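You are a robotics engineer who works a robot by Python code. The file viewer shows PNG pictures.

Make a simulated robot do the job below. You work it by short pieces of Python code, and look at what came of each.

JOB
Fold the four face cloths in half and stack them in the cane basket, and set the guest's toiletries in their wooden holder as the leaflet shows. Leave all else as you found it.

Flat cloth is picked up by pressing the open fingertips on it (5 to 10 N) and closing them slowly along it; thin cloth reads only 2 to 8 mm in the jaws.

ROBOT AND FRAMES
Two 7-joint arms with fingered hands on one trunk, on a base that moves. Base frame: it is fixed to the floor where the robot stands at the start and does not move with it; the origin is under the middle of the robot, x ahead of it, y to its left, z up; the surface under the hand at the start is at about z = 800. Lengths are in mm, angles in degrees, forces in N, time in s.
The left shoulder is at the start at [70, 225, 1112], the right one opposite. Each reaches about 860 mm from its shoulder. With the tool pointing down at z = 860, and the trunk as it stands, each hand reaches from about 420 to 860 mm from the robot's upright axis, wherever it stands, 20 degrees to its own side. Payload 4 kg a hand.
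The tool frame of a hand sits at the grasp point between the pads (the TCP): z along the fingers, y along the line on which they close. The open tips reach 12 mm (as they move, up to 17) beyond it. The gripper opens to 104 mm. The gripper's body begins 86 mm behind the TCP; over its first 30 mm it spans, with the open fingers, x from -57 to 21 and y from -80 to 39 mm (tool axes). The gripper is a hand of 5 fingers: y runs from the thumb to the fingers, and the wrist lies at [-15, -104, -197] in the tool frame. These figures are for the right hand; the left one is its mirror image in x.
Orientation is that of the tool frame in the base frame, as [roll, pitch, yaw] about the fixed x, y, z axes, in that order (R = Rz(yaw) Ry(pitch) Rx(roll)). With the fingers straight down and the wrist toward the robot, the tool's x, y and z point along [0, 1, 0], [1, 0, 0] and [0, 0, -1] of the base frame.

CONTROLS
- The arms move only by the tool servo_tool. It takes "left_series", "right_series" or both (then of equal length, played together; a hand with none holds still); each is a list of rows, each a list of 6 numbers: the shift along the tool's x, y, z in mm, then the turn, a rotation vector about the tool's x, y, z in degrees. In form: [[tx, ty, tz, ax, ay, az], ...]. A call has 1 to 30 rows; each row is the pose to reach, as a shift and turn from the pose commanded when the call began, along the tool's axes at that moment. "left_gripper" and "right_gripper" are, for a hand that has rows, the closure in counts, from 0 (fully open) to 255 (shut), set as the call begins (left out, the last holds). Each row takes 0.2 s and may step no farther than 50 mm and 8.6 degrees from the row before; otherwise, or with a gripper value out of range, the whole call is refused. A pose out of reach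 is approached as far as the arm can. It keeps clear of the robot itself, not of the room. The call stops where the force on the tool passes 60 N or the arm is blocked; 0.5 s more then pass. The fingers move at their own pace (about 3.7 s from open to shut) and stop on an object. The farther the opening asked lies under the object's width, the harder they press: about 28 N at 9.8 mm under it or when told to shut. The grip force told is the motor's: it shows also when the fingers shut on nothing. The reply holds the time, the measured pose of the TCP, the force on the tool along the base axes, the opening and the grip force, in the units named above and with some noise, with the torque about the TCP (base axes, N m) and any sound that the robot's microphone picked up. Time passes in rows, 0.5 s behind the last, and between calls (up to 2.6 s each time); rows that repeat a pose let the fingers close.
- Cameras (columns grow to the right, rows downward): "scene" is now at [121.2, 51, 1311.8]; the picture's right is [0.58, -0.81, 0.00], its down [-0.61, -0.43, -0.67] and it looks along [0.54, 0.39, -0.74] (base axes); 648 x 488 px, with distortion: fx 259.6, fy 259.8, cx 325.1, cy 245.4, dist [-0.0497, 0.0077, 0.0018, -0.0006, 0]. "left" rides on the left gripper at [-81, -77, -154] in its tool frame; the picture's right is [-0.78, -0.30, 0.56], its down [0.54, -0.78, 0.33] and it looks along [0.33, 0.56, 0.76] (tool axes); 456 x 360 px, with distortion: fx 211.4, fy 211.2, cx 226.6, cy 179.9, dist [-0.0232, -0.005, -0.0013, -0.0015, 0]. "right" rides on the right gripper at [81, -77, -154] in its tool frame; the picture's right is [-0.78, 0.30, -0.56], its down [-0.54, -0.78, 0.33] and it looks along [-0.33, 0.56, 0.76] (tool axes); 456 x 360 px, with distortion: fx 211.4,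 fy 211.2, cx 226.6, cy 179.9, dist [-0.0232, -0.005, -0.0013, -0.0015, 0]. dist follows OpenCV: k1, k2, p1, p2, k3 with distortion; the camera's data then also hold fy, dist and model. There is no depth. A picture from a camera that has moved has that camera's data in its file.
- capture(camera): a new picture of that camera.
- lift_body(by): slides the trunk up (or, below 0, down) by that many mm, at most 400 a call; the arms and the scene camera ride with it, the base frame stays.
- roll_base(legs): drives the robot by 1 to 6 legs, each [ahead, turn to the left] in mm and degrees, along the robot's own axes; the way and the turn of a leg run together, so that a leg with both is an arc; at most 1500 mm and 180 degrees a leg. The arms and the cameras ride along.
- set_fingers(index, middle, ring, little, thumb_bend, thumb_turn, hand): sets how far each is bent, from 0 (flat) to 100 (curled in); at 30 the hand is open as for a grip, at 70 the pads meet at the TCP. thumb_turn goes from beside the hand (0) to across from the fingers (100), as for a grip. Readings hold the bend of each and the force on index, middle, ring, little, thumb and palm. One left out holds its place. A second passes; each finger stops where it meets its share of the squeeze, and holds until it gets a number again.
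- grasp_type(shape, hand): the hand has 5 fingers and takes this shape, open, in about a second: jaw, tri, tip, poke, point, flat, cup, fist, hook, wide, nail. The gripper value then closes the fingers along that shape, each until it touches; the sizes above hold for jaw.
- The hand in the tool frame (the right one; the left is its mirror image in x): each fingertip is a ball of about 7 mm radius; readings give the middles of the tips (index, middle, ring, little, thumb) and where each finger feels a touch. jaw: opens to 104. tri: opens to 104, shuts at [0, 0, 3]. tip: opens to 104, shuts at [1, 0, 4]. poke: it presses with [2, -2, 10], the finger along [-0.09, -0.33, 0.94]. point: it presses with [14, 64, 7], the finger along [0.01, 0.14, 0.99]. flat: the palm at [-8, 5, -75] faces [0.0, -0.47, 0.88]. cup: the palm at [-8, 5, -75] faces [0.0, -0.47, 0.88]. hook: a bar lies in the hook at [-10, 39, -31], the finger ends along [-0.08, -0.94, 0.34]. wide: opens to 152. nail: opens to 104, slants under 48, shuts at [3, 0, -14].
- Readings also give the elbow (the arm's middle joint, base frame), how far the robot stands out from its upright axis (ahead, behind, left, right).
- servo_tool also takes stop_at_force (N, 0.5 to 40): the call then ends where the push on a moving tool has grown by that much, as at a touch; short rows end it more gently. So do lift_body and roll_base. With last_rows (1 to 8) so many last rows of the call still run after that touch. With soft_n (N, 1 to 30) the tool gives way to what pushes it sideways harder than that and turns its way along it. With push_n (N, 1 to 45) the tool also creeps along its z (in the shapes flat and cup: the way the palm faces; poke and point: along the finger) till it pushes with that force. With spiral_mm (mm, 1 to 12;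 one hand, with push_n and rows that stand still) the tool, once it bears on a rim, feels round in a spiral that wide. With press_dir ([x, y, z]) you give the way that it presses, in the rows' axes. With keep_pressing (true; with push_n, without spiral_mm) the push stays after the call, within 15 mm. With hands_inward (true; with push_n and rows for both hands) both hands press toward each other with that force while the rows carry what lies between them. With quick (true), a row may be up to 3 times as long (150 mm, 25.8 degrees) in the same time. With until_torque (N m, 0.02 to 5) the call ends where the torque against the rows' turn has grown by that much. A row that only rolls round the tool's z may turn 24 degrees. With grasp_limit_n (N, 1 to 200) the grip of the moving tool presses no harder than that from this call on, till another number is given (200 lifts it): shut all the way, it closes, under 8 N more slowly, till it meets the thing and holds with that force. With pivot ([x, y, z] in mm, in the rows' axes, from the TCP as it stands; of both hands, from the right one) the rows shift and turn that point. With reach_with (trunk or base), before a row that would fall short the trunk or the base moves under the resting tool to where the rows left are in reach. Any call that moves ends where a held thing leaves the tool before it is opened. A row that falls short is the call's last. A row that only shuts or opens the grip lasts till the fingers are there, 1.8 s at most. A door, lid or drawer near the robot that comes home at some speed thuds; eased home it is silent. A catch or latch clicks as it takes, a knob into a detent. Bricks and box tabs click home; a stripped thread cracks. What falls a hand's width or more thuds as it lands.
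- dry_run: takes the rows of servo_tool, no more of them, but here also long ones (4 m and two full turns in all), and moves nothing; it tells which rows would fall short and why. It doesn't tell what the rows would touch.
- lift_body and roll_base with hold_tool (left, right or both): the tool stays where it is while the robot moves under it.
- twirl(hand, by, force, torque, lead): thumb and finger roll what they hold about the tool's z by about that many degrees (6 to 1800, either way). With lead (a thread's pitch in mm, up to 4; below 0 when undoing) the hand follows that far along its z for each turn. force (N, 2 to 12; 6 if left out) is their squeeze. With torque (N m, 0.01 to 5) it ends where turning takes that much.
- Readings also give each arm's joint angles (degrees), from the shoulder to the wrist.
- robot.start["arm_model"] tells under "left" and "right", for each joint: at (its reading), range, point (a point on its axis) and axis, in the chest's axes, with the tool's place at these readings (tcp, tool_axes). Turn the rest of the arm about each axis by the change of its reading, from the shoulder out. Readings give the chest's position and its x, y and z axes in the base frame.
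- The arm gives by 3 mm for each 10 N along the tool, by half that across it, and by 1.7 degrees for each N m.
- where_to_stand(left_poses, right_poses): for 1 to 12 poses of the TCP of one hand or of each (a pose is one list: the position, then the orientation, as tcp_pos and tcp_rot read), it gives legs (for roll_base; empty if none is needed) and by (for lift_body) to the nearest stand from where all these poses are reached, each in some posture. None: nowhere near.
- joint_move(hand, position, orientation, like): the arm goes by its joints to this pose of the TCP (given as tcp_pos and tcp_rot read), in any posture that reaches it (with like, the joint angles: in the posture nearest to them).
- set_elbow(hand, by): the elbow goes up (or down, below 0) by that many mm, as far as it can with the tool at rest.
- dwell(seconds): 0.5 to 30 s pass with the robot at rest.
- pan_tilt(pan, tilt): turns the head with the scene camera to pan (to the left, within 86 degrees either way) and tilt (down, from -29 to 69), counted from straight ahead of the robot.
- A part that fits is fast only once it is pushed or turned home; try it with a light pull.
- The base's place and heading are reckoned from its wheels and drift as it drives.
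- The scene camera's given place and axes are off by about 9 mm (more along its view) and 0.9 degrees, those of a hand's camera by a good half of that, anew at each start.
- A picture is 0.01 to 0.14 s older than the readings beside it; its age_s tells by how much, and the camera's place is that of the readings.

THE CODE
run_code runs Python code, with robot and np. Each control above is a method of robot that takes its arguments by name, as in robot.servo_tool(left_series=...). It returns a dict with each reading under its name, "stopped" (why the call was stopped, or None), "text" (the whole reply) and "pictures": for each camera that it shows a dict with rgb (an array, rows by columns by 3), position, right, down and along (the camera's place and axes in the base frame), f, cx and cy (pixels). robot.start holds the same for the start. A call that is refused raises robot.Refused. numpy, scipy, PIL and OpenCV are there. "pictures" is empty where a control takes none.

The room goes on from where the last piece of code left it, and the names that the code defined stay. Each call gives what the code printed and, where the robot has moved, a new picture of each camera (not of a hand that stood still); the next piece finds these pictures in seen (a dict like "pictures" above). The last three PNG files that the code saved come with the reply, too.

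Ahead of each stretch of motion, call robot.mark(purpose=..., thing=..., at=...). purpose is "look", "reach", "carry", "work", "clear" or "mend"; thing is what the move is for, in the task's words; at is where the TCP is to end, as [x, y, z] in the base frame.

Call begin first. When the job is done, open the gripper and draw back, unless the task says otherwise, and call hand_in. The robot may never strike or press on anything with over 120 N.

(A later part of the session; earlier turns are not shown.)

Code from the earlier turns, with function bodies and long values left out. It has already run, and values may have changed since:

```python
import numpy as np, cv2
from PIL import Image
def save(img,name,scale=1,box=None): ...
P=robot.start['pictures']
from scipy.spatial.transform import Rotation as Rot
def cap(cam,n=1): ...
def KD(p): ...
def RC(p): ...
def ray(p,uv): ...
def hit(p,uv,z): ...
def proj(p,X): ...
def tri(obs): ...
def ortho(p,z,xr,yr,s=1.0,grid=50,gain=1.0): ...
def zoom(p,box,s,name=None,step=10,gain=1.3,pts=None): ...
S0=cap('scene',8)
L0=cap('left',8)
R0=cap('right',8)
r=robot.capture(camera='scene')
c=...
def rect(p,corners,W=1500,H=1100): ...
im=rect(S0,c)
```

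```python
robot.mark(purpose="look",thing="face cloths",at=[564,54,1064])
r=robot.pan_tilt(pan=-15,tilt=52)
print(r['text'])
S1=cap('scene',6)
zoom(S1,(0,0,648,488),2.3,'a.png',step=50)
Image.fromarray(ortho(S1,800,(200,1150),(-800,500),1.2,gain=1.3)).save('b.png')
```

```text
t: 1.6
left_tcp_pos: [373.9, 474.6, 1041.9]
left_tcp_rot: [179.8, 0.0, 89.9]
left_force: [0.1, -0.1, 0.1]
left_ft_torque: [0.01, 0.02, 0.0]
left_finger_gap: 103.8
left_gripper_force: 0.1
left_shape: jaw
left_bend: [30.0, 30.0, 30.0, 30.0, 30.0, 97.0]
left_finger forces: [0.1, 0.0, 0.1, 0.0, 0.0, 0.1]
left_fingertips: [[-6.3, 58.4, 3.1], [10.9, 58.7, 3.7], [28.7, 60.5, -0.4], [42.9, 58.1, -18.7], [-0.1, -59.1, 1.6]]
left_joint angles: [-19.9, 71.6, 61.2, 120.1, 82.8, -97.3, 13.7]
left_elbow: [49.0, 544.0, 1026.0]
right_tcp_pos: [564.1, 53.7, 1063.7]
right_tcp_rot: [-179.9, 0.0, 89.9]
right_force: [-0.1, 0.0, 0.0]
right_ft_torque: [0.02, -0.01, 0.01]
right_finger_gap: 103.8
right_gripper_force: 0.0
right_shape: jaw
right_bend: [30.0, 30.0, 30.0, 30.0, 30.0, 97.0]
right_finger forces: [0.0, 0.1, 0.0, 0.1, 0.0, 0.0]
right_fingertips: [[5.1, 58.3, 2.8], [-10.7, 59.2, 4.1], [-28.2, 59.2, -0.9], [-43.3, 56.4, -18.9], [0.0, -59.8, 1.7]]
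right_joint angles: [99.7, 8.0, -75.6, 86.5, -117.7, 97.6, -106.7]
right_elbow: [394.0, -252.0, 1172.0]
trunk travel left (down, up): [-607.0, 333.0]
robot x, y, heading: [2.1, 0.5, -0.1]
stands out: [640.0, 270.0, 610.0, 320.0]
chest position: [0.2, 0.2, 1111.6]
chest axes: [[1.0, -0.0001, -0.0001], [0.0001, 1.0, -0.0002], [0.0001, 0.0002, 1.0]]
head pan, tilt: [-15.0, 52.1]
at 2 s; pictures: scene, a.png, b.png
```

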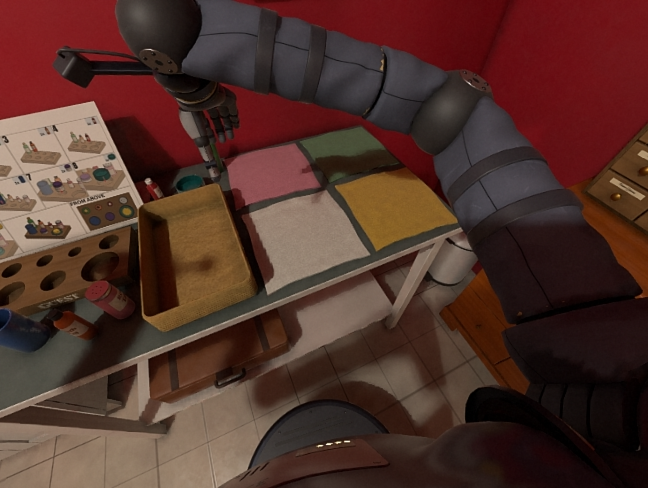

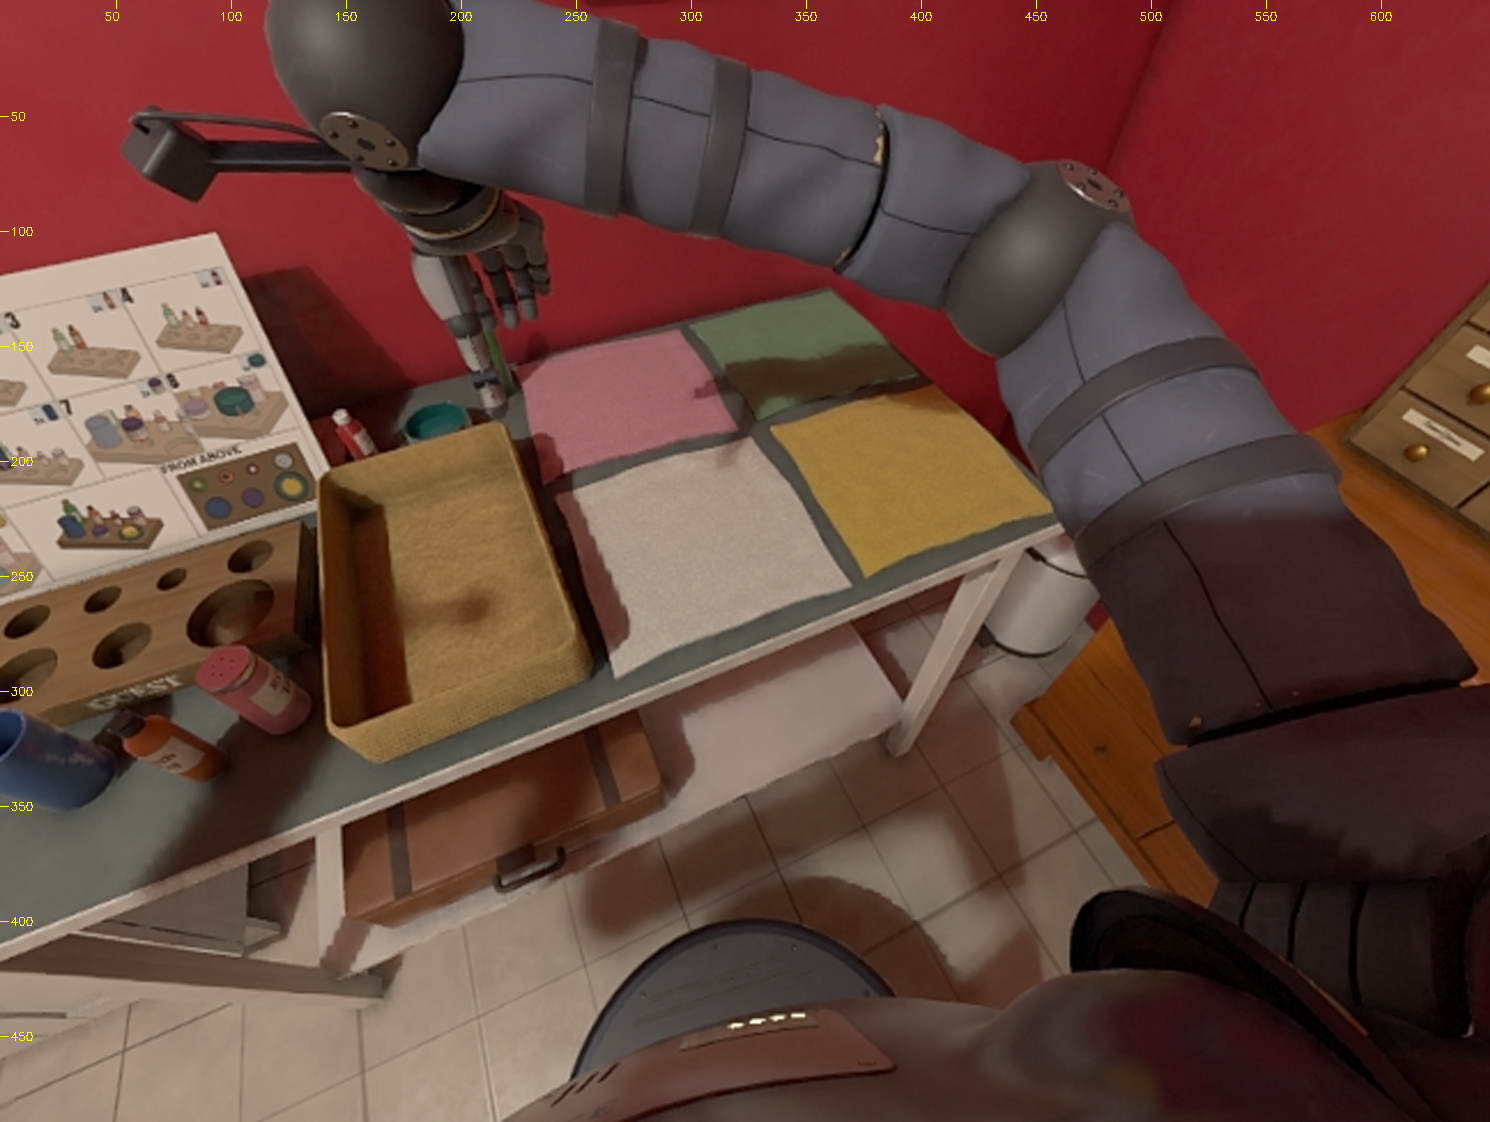

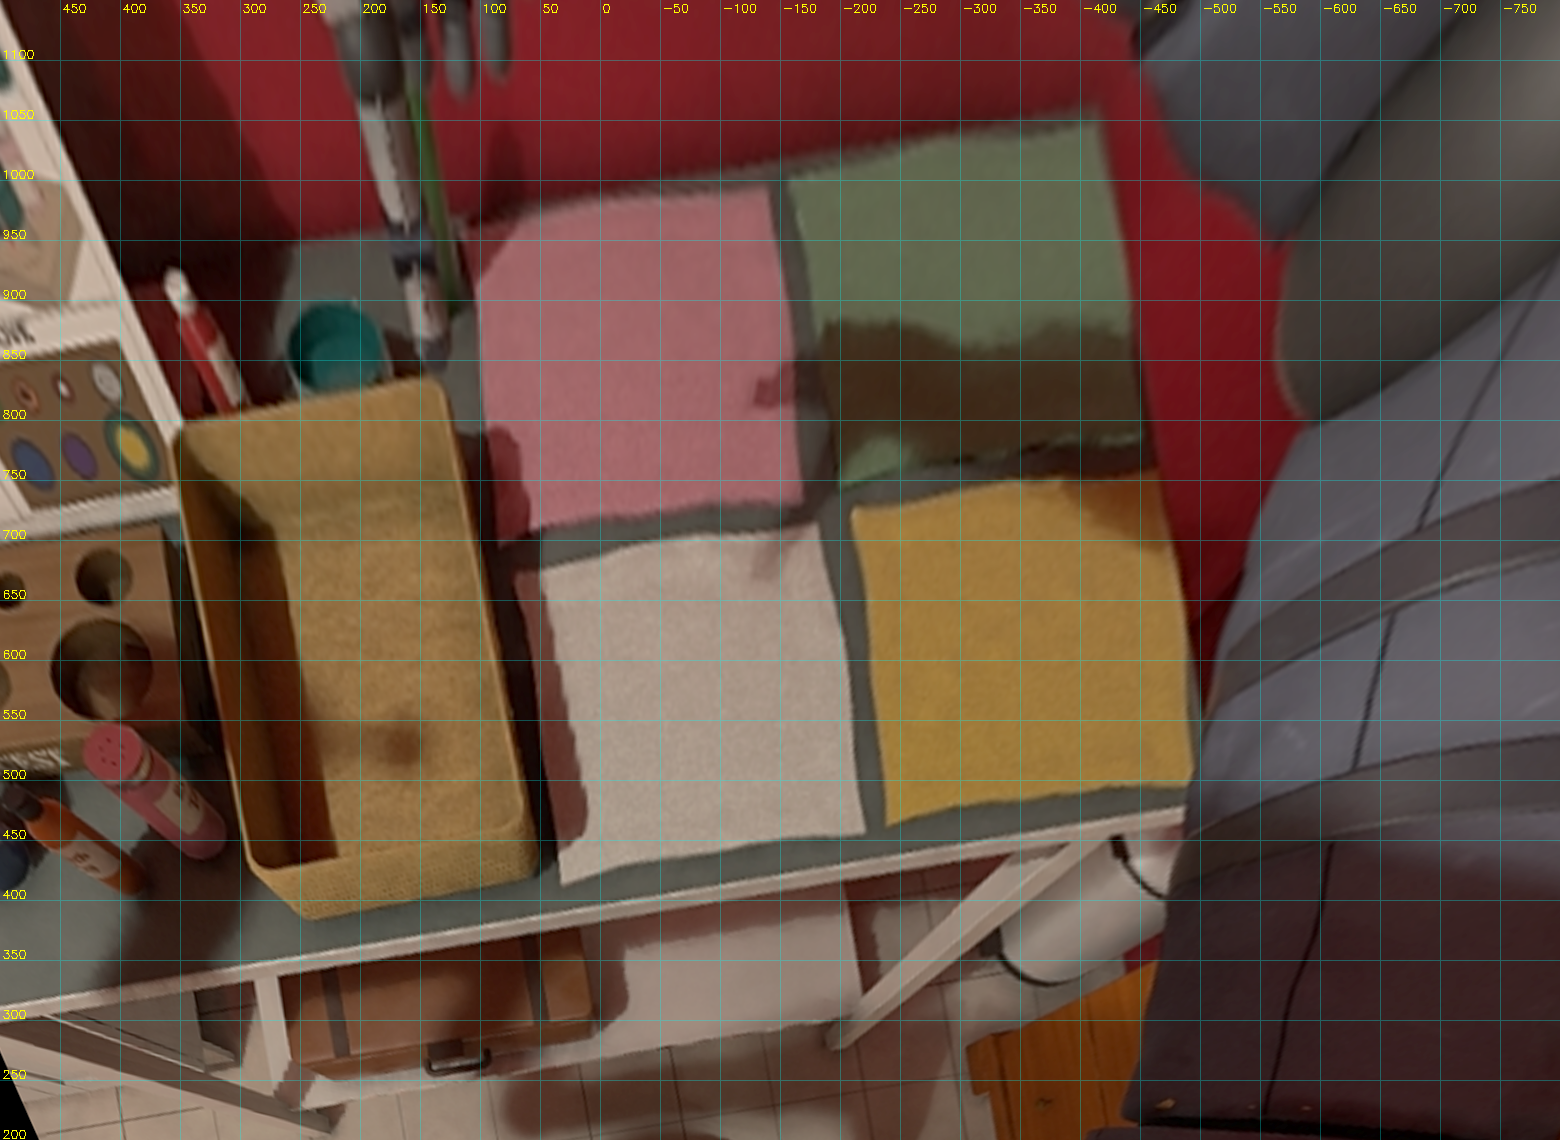

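```python
Image.fromarray(ortho(S1,0,(-300,1100),(-1500,900),0.62,grid=100,gain=1.4)).save('a.png')
zoom(S1,(360,150,648,420),5,'b.png')
zoom(S1,(110,290,420,488),5,'c.png')
for z in (150,200,250,300):
    print(z,hit(S1,[[325,399],[249,468],[389,432],[280,415]],z).round())
for z in (400,450,500,600,700,800): print(z,hit(S1,[[440,313],[487,268],[500,392],[582,190]],z).round())
```

```text
150 [[ 267.  -58.  150.]
 [ 128.  251.  150.]
 [ 100. -257.  150.]
 [ 258.  121.  150.]]
200 [[ 261.  -56.  200.]
 [ 128.  239.  200.]
 [ 101. -247.  200.]
 [ 253.  115.  200.]]
250 [[ 255.  -55.  250.]
 [ 128.  228.  250.]
 [ 102. -237.  250.]
 [ 247.  109.  250.]]
300 [[ 249.  -53.  300.]
 [ 128.  216.  300.]
 [ 104. -227.  300.]
 [ 241.  102.  300.]]
400 [[  394.  -534.   400.]
 [  519.  -834.   400.]
 [  105.  -586.   400.]
 [  822. -1709.   400.]]
450 [[  379.  -506.   450.]
 [  497.  -789.   450.]
 [  106.  -555.   450.]
 [  784. -1616.   450.]]
500 [[  365.  -478.   500.]
 [  476.  -744.   500.]
 [  108.  -523.   500.]
 [  745. -1522.   500.]]
600 [[  336.  -421.   600.]
 [  433.  -654.   600.]
 [  111.  -461.   600.]
 [  669. -1336.   600.]]
700 [[  307.  -364.   700.]
 [  390.  -564.   700.]
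 [  113.  -399.   700.]
 [  593. -1150.   700.]]
800 [[ 277. -308.  800.]
 [ 347. -475.  800.]
 [ 116. -336.  800.]
 [ 516. -964.  800.]]
at 2 s; pictures: a.png, b.png, c.png
```

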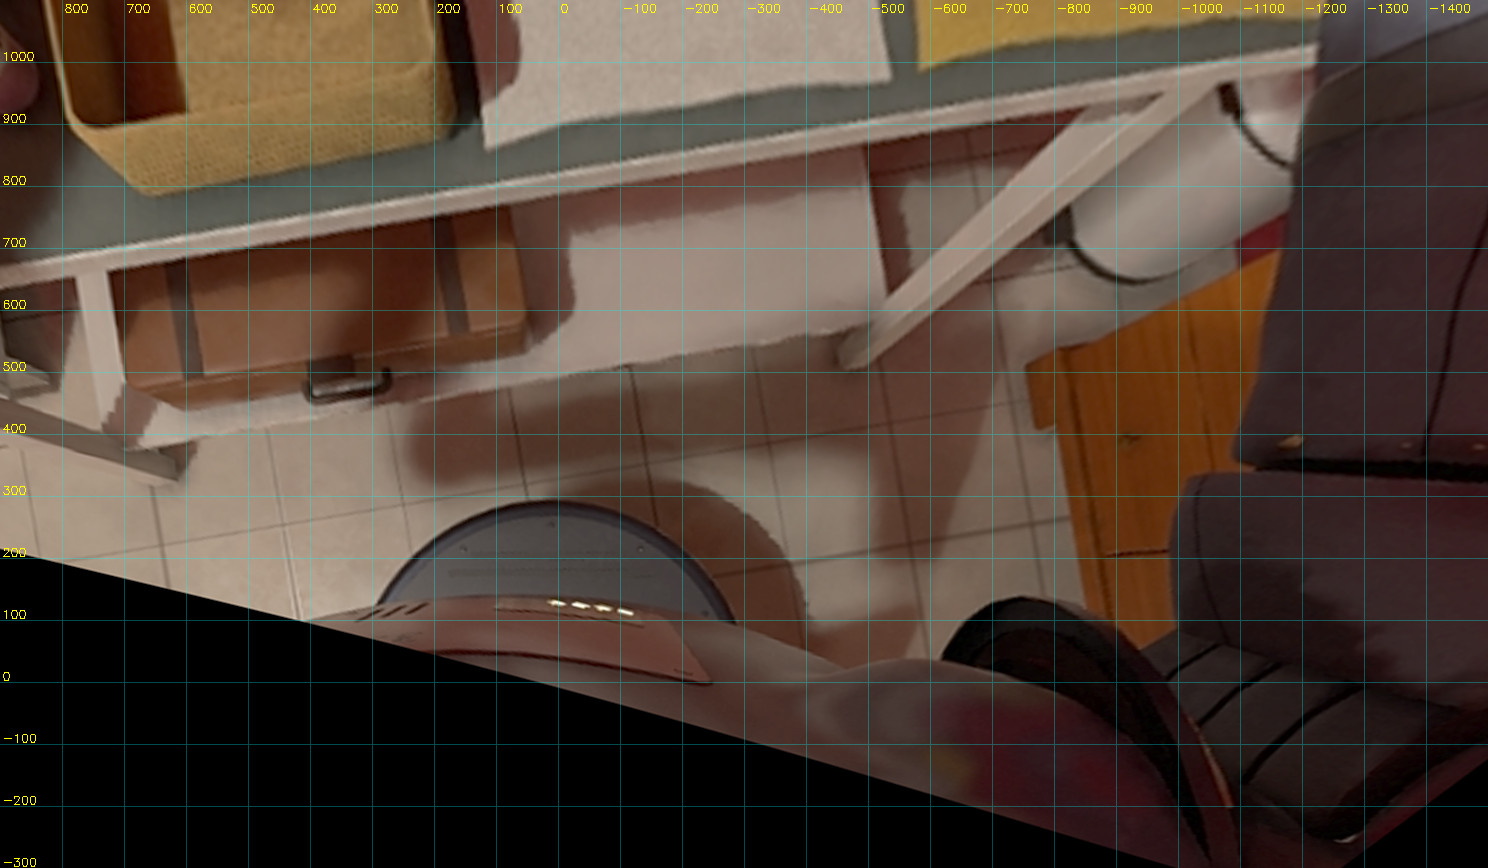

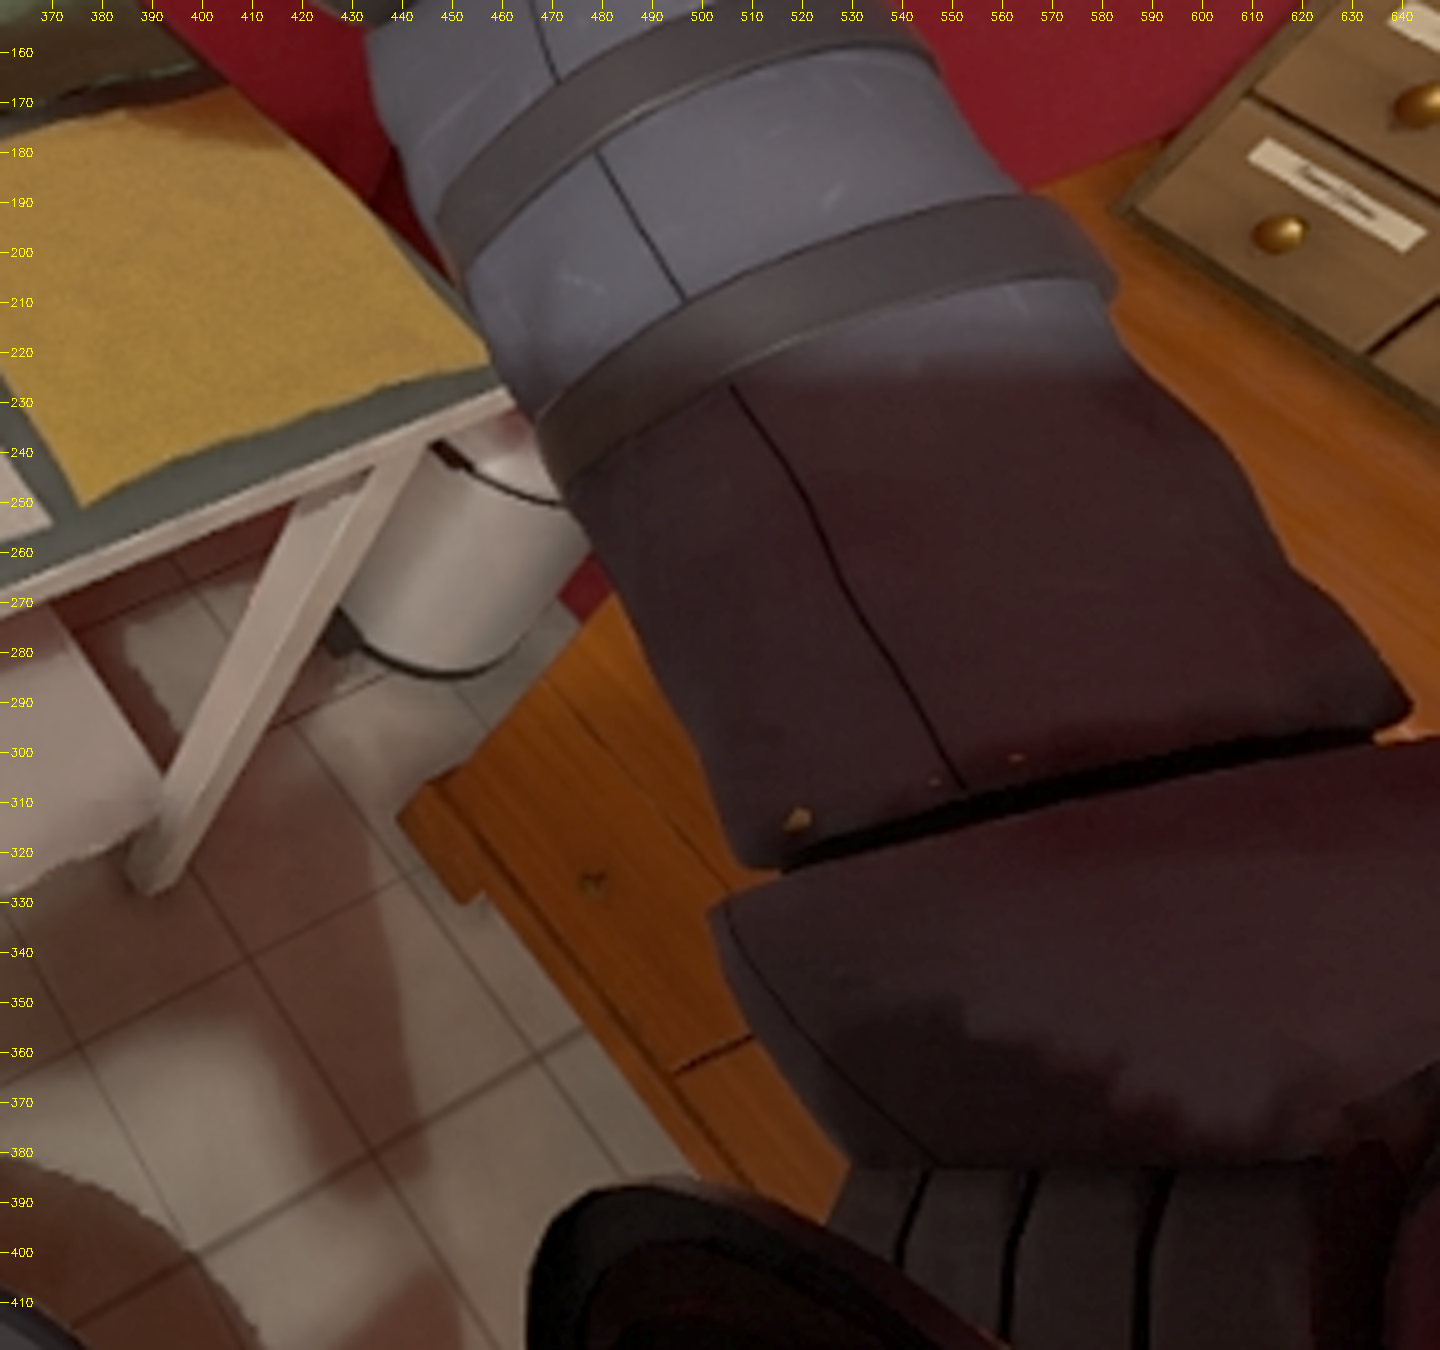

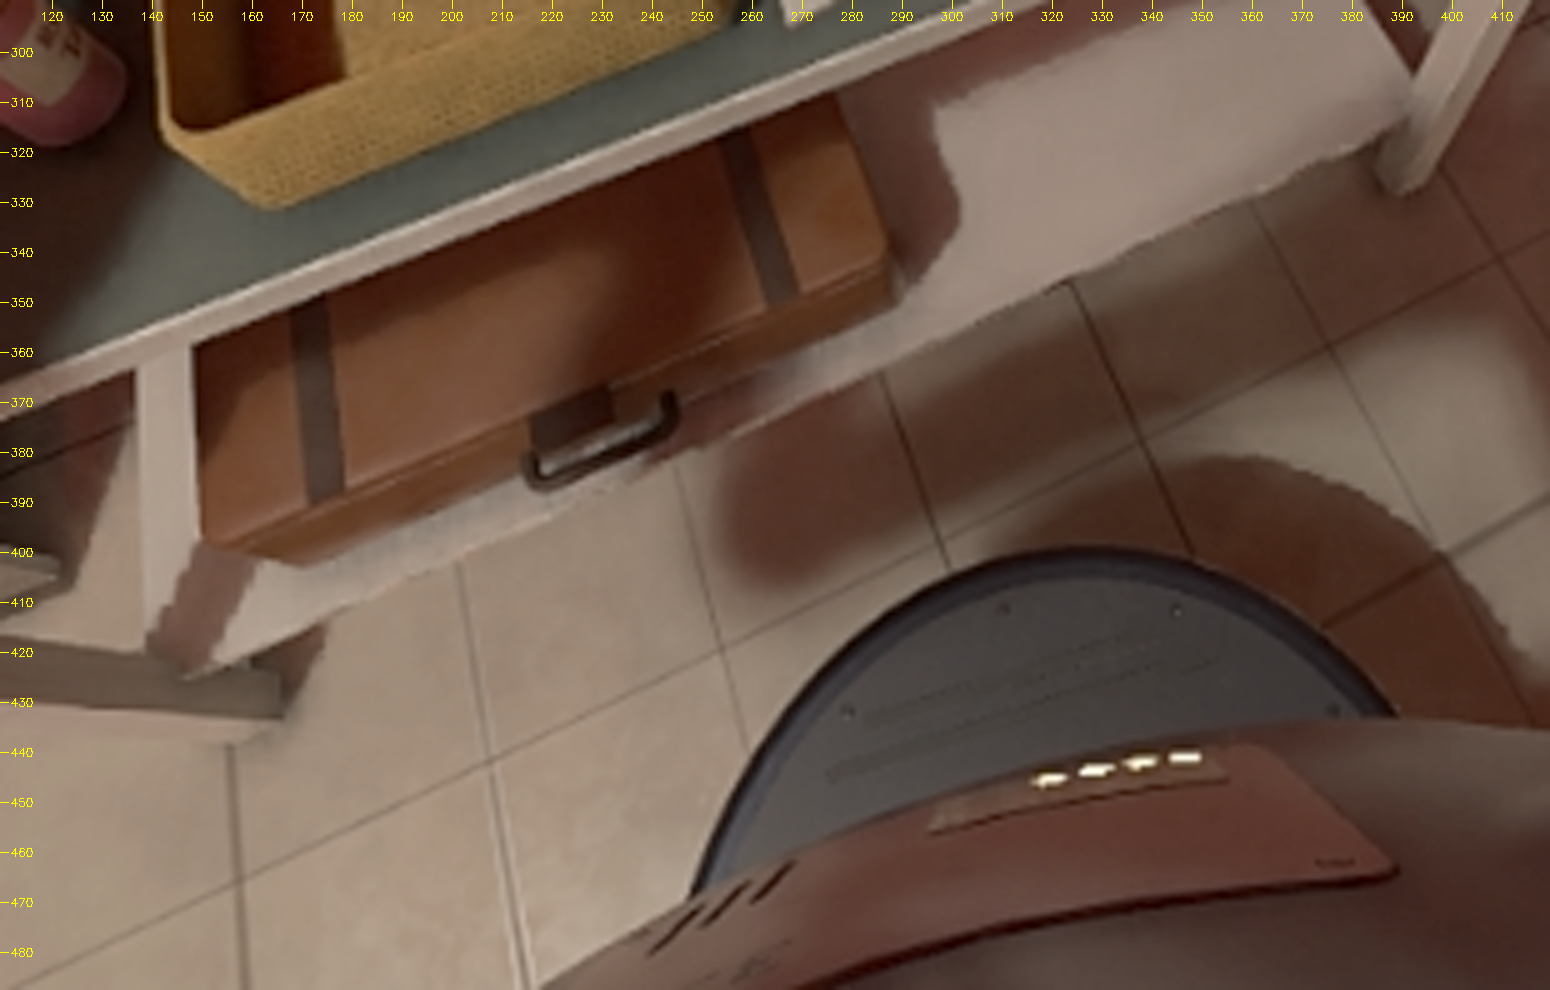

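```python
from scipy.optimize import least_squares
TH=np.radians(9.6)
def T2B(p):
    p=np.array(p,float); c,s=np.cos(TH),np.sin(TH)
    return np.stack([c*p[...,0]-s*p[...,1],s*p[...,0]+c*p[...,1],p[...,2]],-1)
def B2T(p):
    p=np.array(p,float); c,s=np.cos(TH),np.sin(TH)
    return np.stack([c*p[...,0]+s*p[...,1],-s*p[...,0]+c*p[...,1],p[...,2]],-1)
for p,n in ((S0,'scene'),(S1,'scene'),(L0,'left'),(R0,'right')): p['cam']=n; p['stand']=0
# leaflet plane by rough triangulation
def zp(box,s,xy): return (box[0]+xy[0]/s-.5,box[1]+xy[1]/s-.5)
bl=(70,0,300,150); br=(0,0,240,140); bs=(170,60,480,330)
obs={'yel':[(S0,zp(bs,5,(941,629))),(L0,zp(bl,7,(1350,517))),(R0,zp(br,6,(314,399)))],
'pur':[(S0,zp(bs,5,(879,614))),(L0,zp(bl,7,(1258,611))),(R0,zp(br,6,(150,313)))],
'gry':[(S0,zp(bs,5,(961,587))),(L0,zp(bl,7,(1304,433))),(R0,zp(br,6,(358,311)))],
'tl':[(S0,zp(bs,5,(518,95))),(L0,zp(bl,7,(18,735)))],
'redcap':[(S0,zp(bs,5,(1093,565))),(L0,zp(bl,7,(1396,187))),(R0,zp(br,6,(670,348)))],
}
for k,o in obs.items():
    X,e=tri(o); print(k,X.round(1),B2T(X).round(1),e)
```

```text
yel [748.3 359.9 840.5] [797.8 230.  840.5] [array([ 3.5, -3.1]), array([1.7, 4.3]), array([-3.7, -0.3])]
pur [743.2 402.6 837.9] [799.9 273.  837.9] [array([ 3.4, -3.2]), array([1.9, 4.4]), array([-3.7, -0.4])]
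gry [763.2 357.  866.4] [812.  224.7 866.4] [array([ 3.5, -3.7]), array([2.1, 4.7]), array([-3.8, -0.1])]
tl [ 738.9  686.8 1093.1] [ 843.   554.  1093.1] [array([-1.8, -3.8]), array([6.4, 1.2])]
redcap [800.5 290.1 889.2] [837.6 152.5 889.2] [array([ 3.4, -4.1]), array([2.1, 4.7]), array([-3.3,  0.6])]
at 2 s; pictures: none, as the robot has not moved
```

```python
CAL={'scene':np.zeros(6),'left':np.zeros(6),'right':np.zeros(6)}
ODO={0:np.zeros(3)}
def fix(p,cal=None,odo=None):
    cal=CAL if cal is None else cal; odo=ODO if odo is None else odo
    c=cal[p['cam']]; R=RC(p)
    U,_,Vt=np.linalg.svd(R); R=U@Vt
    pos=np.array(p['position'],float)+c[:3]@R
    R2=Rot.from_rotvec(np.radians(c[3:])).as_matrix().T@R
    o=odo.get(p.get('stand',0),np.zeros(3))
    if np.any(o):
        Rz=Rot.from_euler('z',o[2],degrees=True).as_matrix()
        pos=Rz@pos+np.array([o[0],o[1],0]); R2=R2@Rz.T
    q=dict(p); q['position']=pos; q['right'],q['down'],q['along']=R2
    return q
def patch(p,X,e1,e2,half,res):
    a=np.arange(-half,half+1e-6,res); A,B=np.meshgrid(a,a)
    W=np.array(X)+A[...,None]*e1+B[...,None]*e2
    uv=proj(p,W).astype(np.float32)
    ok=(uv[...,0]>1)&(uv[...,1]>1)&(uv[...,0]<p['rgb'].shape[1]-2)&(uv[...,1]<p['rgb'].shape[0]-2)
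    return cv2.remap(p['rgb'].astype(np.float32),uv[...,0],uv[...,1],cv2.INTER_CUBIC),ok
def match(pref,p,X,e1,e2,half=20,search=25,res=0.5):
    a,ok=patch(fix(pref),X,e1,e2,half,res); b,ok2=patch(fix(p),X,e1,e2,half+search,res)
    if not ok.all(): return None
    a=cv2.GaussianBlur(a,(0,0),2); b=cv2.GaussianBlur(b,(0,0),2)
    m=cv2.matchTemplate(b,a,cv2.TM_CCOEFF_NORMED)
    j,i=np.unravel_index(m.argmax(),m.shape)
    if i in (0,m.shape[1]-1) or j in (0,m.shape[0]-1): return None
    n=a.shape[0]
    if not ok2[j:j+n,i:i+n].all(): return None
    di=0.5*(m[j,i-1]-m[j,i+1])/(m[j,i-1]-2*m[j,i]+m[j,i+1]); dj=0.5*(m[j-1,i]-m[j+1,i])/(m[j-1,i]-2*m[j,i]+m[j+1,i])
    d=np.array([i+di,j+dj])*res-search
    return proj(fix(p),np.array(X)+d[0]*e1+d[1]*e2),m.max(),d
VIEWS={'S0':S0,'S1':S1,'L0':L0,'R0':R0}
TR={}
eu=T2B([1,0,0]);ev=T2B([0,1,0]);ez=np.array([0,0,1.])
def addtrack(name,ref,uv,plane,others,half=20,thr=0.9,search=25):
    X0,n=plane; p=fix(VIEWS[ref]); d=ray(p,uv)[0]
    X=p['position']+d*((X0-p['position'])@n)/(d@n)
    e1=ev-(ev@n)*n; e1/=np.linalg.norm(e1); e2=np.cross(n,e1)
    t=TR.setdefault(name,{}); t[ref]=np.array(uv,float); s=name
    for o in others:
        m=match(VIEWS[ref],VIEWS[o],X,e1,e2,half,search)
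        if m is not None:
            s+=f' {o}:{m[1]:.2f}{m[2].round(0)}'
            if m[1]>thr: t[o]=m[0]
    print(s)
tab=(np.array([0,0,800.]),ez); hol=(np.array([0,0,830.]),ez)
nl=T2B([-0.985,0,0.175]); nl=T2B(np.array([-np.cos(np.radians(15)),0,np.sin(np.radians(15))])); lea=(T2B([800,250,840.]),nl)
def o2px(p,x,y,z=800): return proj(p,[x,y,z])
for nm,(x,y) in {'w1':(412,31),'w2':(454,-222),'w3':(709,-184),'w4':(672,68),'y1':(460,-240),'p2':(730,-170),'y4':(722,-213)}.items():
    addtrack(nm,'S0',o2px(S0,x,y),tab,['S1','R0'],half=18)
addtrack('tc','S0',o2px(S0,287,660),tab,['L0'],half=15,thr=0.8)
for nm,(x,y) in {'h1':(636,630),'h2':(646,558),'h3':(655,488),'h4':(668,408),'h5':(565,604),'h6':(577,513),'h7':(591,410)}.items():
    addtrack(nm,'S0',o2px(S0,x,y),hol,['S1','L0'],half={'h7':45,'h5':35,'h6':32}.get(nm,26),thr=0.8)
for nm,xy in {'ly':(941,629),'lp':(879,614),'lg':(961,587),'lb':(826,601),'lf':(690,550),'l8':(965,460),'l7':(800,415),'l4':(1000,325),'l3':(840,290),'l2':(700,275),'l1':(570,240),'lG':(570,130),'lS':(700,150),'l6':(670,400)}.items():
    addtrack(nm,'S0',zp(bs,5,xy),lea,['S1','L0','R0'],half=22 if nm in('ly','lp','lg','lb') else 30,thr=0.8)
```

```text
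w1 S1:1.00[ 2. -3.] R0:0.89[ -9. -10.]
w2 S1:0.99[ 3. -4.]
w3 S1:0.99[ 2. -4.]
w4 S1:0.94[ 3. -3.] R0:0.88[-15. -15.]
y1 S1:0.98[ 2. -3.]
p2 S1:0.98[ 2. -2.]
y4 S1:0.99[ 2. -4.] R0:0.59[ 9. -4.]
tc L0:0.81[ 12. -14.]
h1
h2 S1:0.99[-1. -1.]
h3 S1:0.99[ 0. -2.]
h4 S1:0.98[ 0. -2.]
h5
h6 S1:0.98[-0. -1.]
h7 S1:0.98[ 0. -2.]
ly S1:0.96[ 1. -1.] R0:0.96[-14. -18.]
lp S1:0.97[ 1. -1.] R0:0.94[-15. -17.]
lg S1:0.98[ 1. -1.] R0:0.98[-14. -19.]
lb S1:0.98[ 1. -1.]
lf S1:0.98[-0. -1.]
l8 S1:0.99[-2. -0.]
l7 S1:0.99[-3.  0.]
l4 S1:0.99[-3.  1.]
l3 S1:0.99[-4.  1.] L0:0.96[  7. -24.]
l2
l1
lG L0:0.97[  6. -22.]
lS L0:0.96[  8. -21.]
l6
at 2 s; pictures: none, as the robot has not moved
```

```python
ONTAB=set(['w1','w2','w3','w4','y1','p2','y4','tc'])
FIXED=[]  # (view, X, uv, sigma)
ZTAB=[800.,6.]
def ba(verbose=True):
    global ZT
    names=[k for k,t in TR.items() if len(t)>=2]
    stands=sorted({VIEWS[v].get('stand',0) for t in TR.values() for v in t}-{0})
    X0=[]
    for k in names:
        t=TR[k]
        o=[(fix(VIEWS[v]),uv) for v,uv in t.items()]
        bl_=max(np.linalg.norm(a[0]['position']-b[0]['position']) for a in o for b in o)
        X0.append(PTS[k] if k in PTS else (tri(o)[0] if bl_>150 else hit(o[0][0],o[0][1],830)))
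    x0=np.r_[CAL['scene'],CAL['left'],CAL['right'],800.,np.ravel([ODO.get(s,np.zeros(3)) for s in stands]),np.ravel(X0)]
    ns=19+3*len(stands)
    byview={}
    for i,k in enumerate(names):
        for v,uv in TR[k].items(): byview.setdefault(v,[]).append((i,uv))
    def unpack(x):
        cal={'scene':x[:6],'left':x[6:12],'right':x[12:18]}
        odo={0:np.zeros(3)}; odo.update({s:x[19+3*i:22+3*i] for i,s in enumerate(stands)})
        return cal,odo,x[18],x[ns:].reshape(-1,3)
    def f(x,rep=False):
        cal,odo,zt,X=unpack(x); r=[]
        for v,l in byview.items():
            e=(proj(fix(VIEWS[v],cal,odo),X[[i for i,_ in l]])-np.array([u for _,u in l]))
            if rep: print(v,'rms',np.sqrt((e**2).mean()).round(2),[(names[i],ee.round(1)) for (i,_),ee in zip(l,e) if np.abs(ee).max()>1.2])
            r.append(e.ravel()/0.5)
        for v,Xf,uv,sg in FIXED:
            e=proj(fix(VIEWS[v],cal,{}),Xf)-uv
            if rep: print('fixed',v,e.round(1))
            r.append(e/sg)
        r.append(cal['scene']/[5,5,8,.6,.6,.6]); r.append(cal['left']/[3,3,4,.35,.35,.35]); r.append(cal['right']/[3,3,4,.35,.35,.35])
        r.append([(zt-ZTAB[0])/ZTAB[1]])
        for s in stands: r.append(odo[s]/[15,15,1.5])
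        r.append([(X[i,2]-zt-(0 if k.startswith('t') else 2))/1.0 for i,k in enumerate(names) if k in ONTAB])
        hz=np.array([X[i,2] for i,k in enumerate(names) if k[0]=='h'])
        if len(hz): r.append((hz-hz.mean())/0.5)
        r.append(((X-np.array(X0))/300).ravel())
        return np.concatenate([np.ravel(a) for a in r])
    s=least_squares(f,x0,loss='soft_l1',f_scale=2,max_nfev=40)
    cal,odo,ZT,X=unpack(s.x); CAL.update(cal); ODO.update(odo)
    for k,q in zip(names,X): PTS[k]=q
    if verbose:
        f(s.x,True); print({k:v.round(2) for k,v in CAL.items()},'ZT',round(ZT,1),{k:v.round(2) for k,v in ODO.items()})
PTS={}
for k,o in obs.items():
    TR['m'+k]={ {id(S0):'S0',id(L0):'L0',id(R0):'R0'}[id(p)]:np.array(uv) for p,uv in o}
ba()
def rematch(thr=0.85,search=12):
    for k in list(TR):
        if k[0]=='m': continue
        ref='S0'
        if ref not in TR[k]: continue
        pl=(np.array([0,0,ZT]),ez) if k in ONTAB else ((np.array([0,0,ZH]),ez) if k[0]=='h' else lea)
        uv=TR[k][ref]; TR[k]={}
        addtrack(k,ref,uv,pl,['S1','L0','R0'],half={'h7':45,'h5':35,'h6':32}.get(k,18 if k in ONTAB else 26),thr=thr,search=search)
print({k:B2T(v).round(0) for k,v in PTS.items() if k[0]=='m'})
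```

```text
S0 rms 0.12 []
S1 rms 0.09 []
L0 rms 0.12 []
R0 rms 0.13 []
{'scene': array([  7.43, -10.38,  -8.28,   0.  ,   0.06,   0.34]), 'left': array([ 1.12,  1.55,  9.49, -0.48,  0.41,  0.04]), 'right': array([-0.87,  0.82, -2.26, -0.07, -0.35,  0.09])} ZT 804.5 {0: array([0., 0., 0.])}
{'myel': array([800., 231., 839.]), 'mpur': array([801., 273., 838.]), 'mgry': array([815., 226., 865.]), 'mtl': array([ 937.,  603., 1070.]), 'mredcap': array([845., 154., 885.])}
at 2 s; pictures: none, as the robot has not moved
```

```python
ZH=830.
lea=(T2B([800,250,839.]),T2B(np.array([-np.cos(np.radians(30)),0,np.sin(np.radians(30))])))
rematch(thr=0.8,search=15); ba()
print({k:B2T(v).round(0) for k,v in PTS.items()})
def pose(r,h):
    return np.array(r[h+'_tcp_pos'],float),Rot.from_euler('xyz',r[h+'_tcp_rot'],degrees=True).as_matrix()
def tips(r,h):
    p,R=pose(r,h); return p+np.array(r[h+'_fingertips'])@R.T
st=robot.start
def circ(p,box,s,name,Xs,rad=7,step=10,gain=1.5):
    im=zoom(p,box,s,None,step=step,gain=gain)
    for X in Xs:
        q=proj(p,X); d=np.linalg.norm(X-p['position']); rr=rad/d*p['f']
        cv2.circle(im,(int((q[0]-box[0]+.5)*s),int((q[1]-box[1]+.5)*s)),int(rr*s),(0,255,0),1)
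    if name: Image.fromarray(im).save(name)
    return im
a=circ(fix(S0),(180,120,270,210),8,None,tips(st,'left')); b=circ(fix(S0),(440,130,530,220),8,None,tips(st,'right'))
c=circ(fix(S1),(170,100,260,190),8,None,tips(st,'right'))
Image.fromarray(np.hstack([a,b,c])).save('a.png')
a=circ(fix(L0),(160,120,290,320),5,None,tips(st,'left')); b=circ(fix(R0),(166,120,296,320),5,None,tips(st,'right'))
Image.fromarray(np.hstack([a,b])).save('b.png')
```

```text
w1 S1:1.00[0. 1.] R0:0.89[3. 1.]
w2 S1:0.99[ 1. -0.]
w3 S1:0.99[-0. -2.]
w4 S1:0.95[ 1. -1.] R0:0.87[-3.  2.]
y1 S1:0.98[-0. -0.]
p2 S1:0.98[-0. -0.]
y4 S1:0.99[-0. -2.] R0:0.58[12. -7.]
tc L0:0.84[-0. -0.]
h1 L0:0.60[-4.  2.]
h2 S1:0.99[0. 1.] L0:0.61[-6.  2.]
h3 S1:0.99[ 1. -0.] L0:0.97[-4.  0.]
h4 S1:0.97[1. 0.] L0:0.92[-4.  0.]
h5 L0:0.93[-3.  1.]
h6 S1:0.98[0. 1.] L0:0.92[-3.  1.]
h7 S1:0.98[1. 0.] L0:0.88[-3.  1.]
ly S1:0.90[ 0. -0.] L0:0.97[ 0. -0.] R0:0.96[-0. -1.]
lp S1:0.98[-1. -0.] L0:0.98[ 0. -0.] R0:0.98[-1. -1.]
lg S1:0.99[-0.  0.] L0:1.00[0. 0.] R0:0.99[-0.  0.]
lb S1:0.99[-0.  0.] L0:0.99[-0. -0.]
lf S1:0.98[-1.  0.] L0:0.99[ 0. -0.]
l8 S1:0.99[-0. -0.] L0:1.00[-0. -0.]
l7 S1:0.99[-0.  0.] L0:0.99[ 0. -0.]
l4 S1:0.99[0. 0.]
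l3 S1:0.99[-0.  0.] L0:0.99[ 0. -0.]
l2 L0:0.99[ 0. -0.]
l1 L0:1.00[ 0. -0.]
lG L0:0.98[ 1. -0.]
lS L0:0.98[1. 0.]
l6 L0:0.99[ 0. -0.]
S0 rms 0.13 []
S1 rms 0.14 []
R0 rms 0.26 []
L0 rms 0.07 []
{'scene': array([ 7.600e+00, -1.006e+01, -8.160e+00, -1.000e-02,  9.000e-02,
        3.900e-01]), 'left': array([ 1.72,  1.81,  8.68, -0.4 ,  0.51,  0.09]), 'right': array([ 0.28,  0.69, -1.47, -0.09, -0.42, -0.16])} ZT 803.9 {0: array([0., 0., 0.])}
{'w1': array([419., -45., 805.]), 'w2': array([ 416., -304.,  806.]), 'w3': array([ 677., -311.,  806.]), 'w4': array([683., -54., 806.]), 'y1': array([ 419., -323.,  806.]), 'p2': array([ 699., -301.,  806.]), 'y4': array([ 684., -342.,  806.]), 'tc': array([406., 607., 804.]), 'h2': array([709., 416., 836.]), 'h3': array([706., 348., 836.]), 'h4': array([705., 271., 836.]), 'h6': array([637., 385., 836.]), 'h7': array([633., 286., 836.]), 'ly': array([799., 230., 842.]), 'lp': array([799., 272., 840.]), 'lg': array([812., 224., 866.]), 'lb': array([798., 310., 839.]), 'lf': array([804., 413., 847.]), 'l8': array([850., 242., 930.]), 'l7': array([853., 355., 933.]), 'l4': array([890., 241., 998.]), 'l3': array([ 891.,  346., 1000.]), 'lG': array([ 927.,  557., 1056.]), 'lS': array([ 926.,  460., 1056.]), 'myel': array([798., 229., 840.]), 'mpur': array([798., 272., 840.]), 'mgry': array([813., 224., 866.]), 'mtl': array([ 937.,  601., 1070.]), 'mredcap': array([842., 152., 886.]), 'h5': array([641., 473., 836.]), 'l2': array([889., 443., 994.]), 'l1': array([893., 543., 999.]), 'l6': array([850., 448., 925.])}
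at 2 s; pictures: b.png
```

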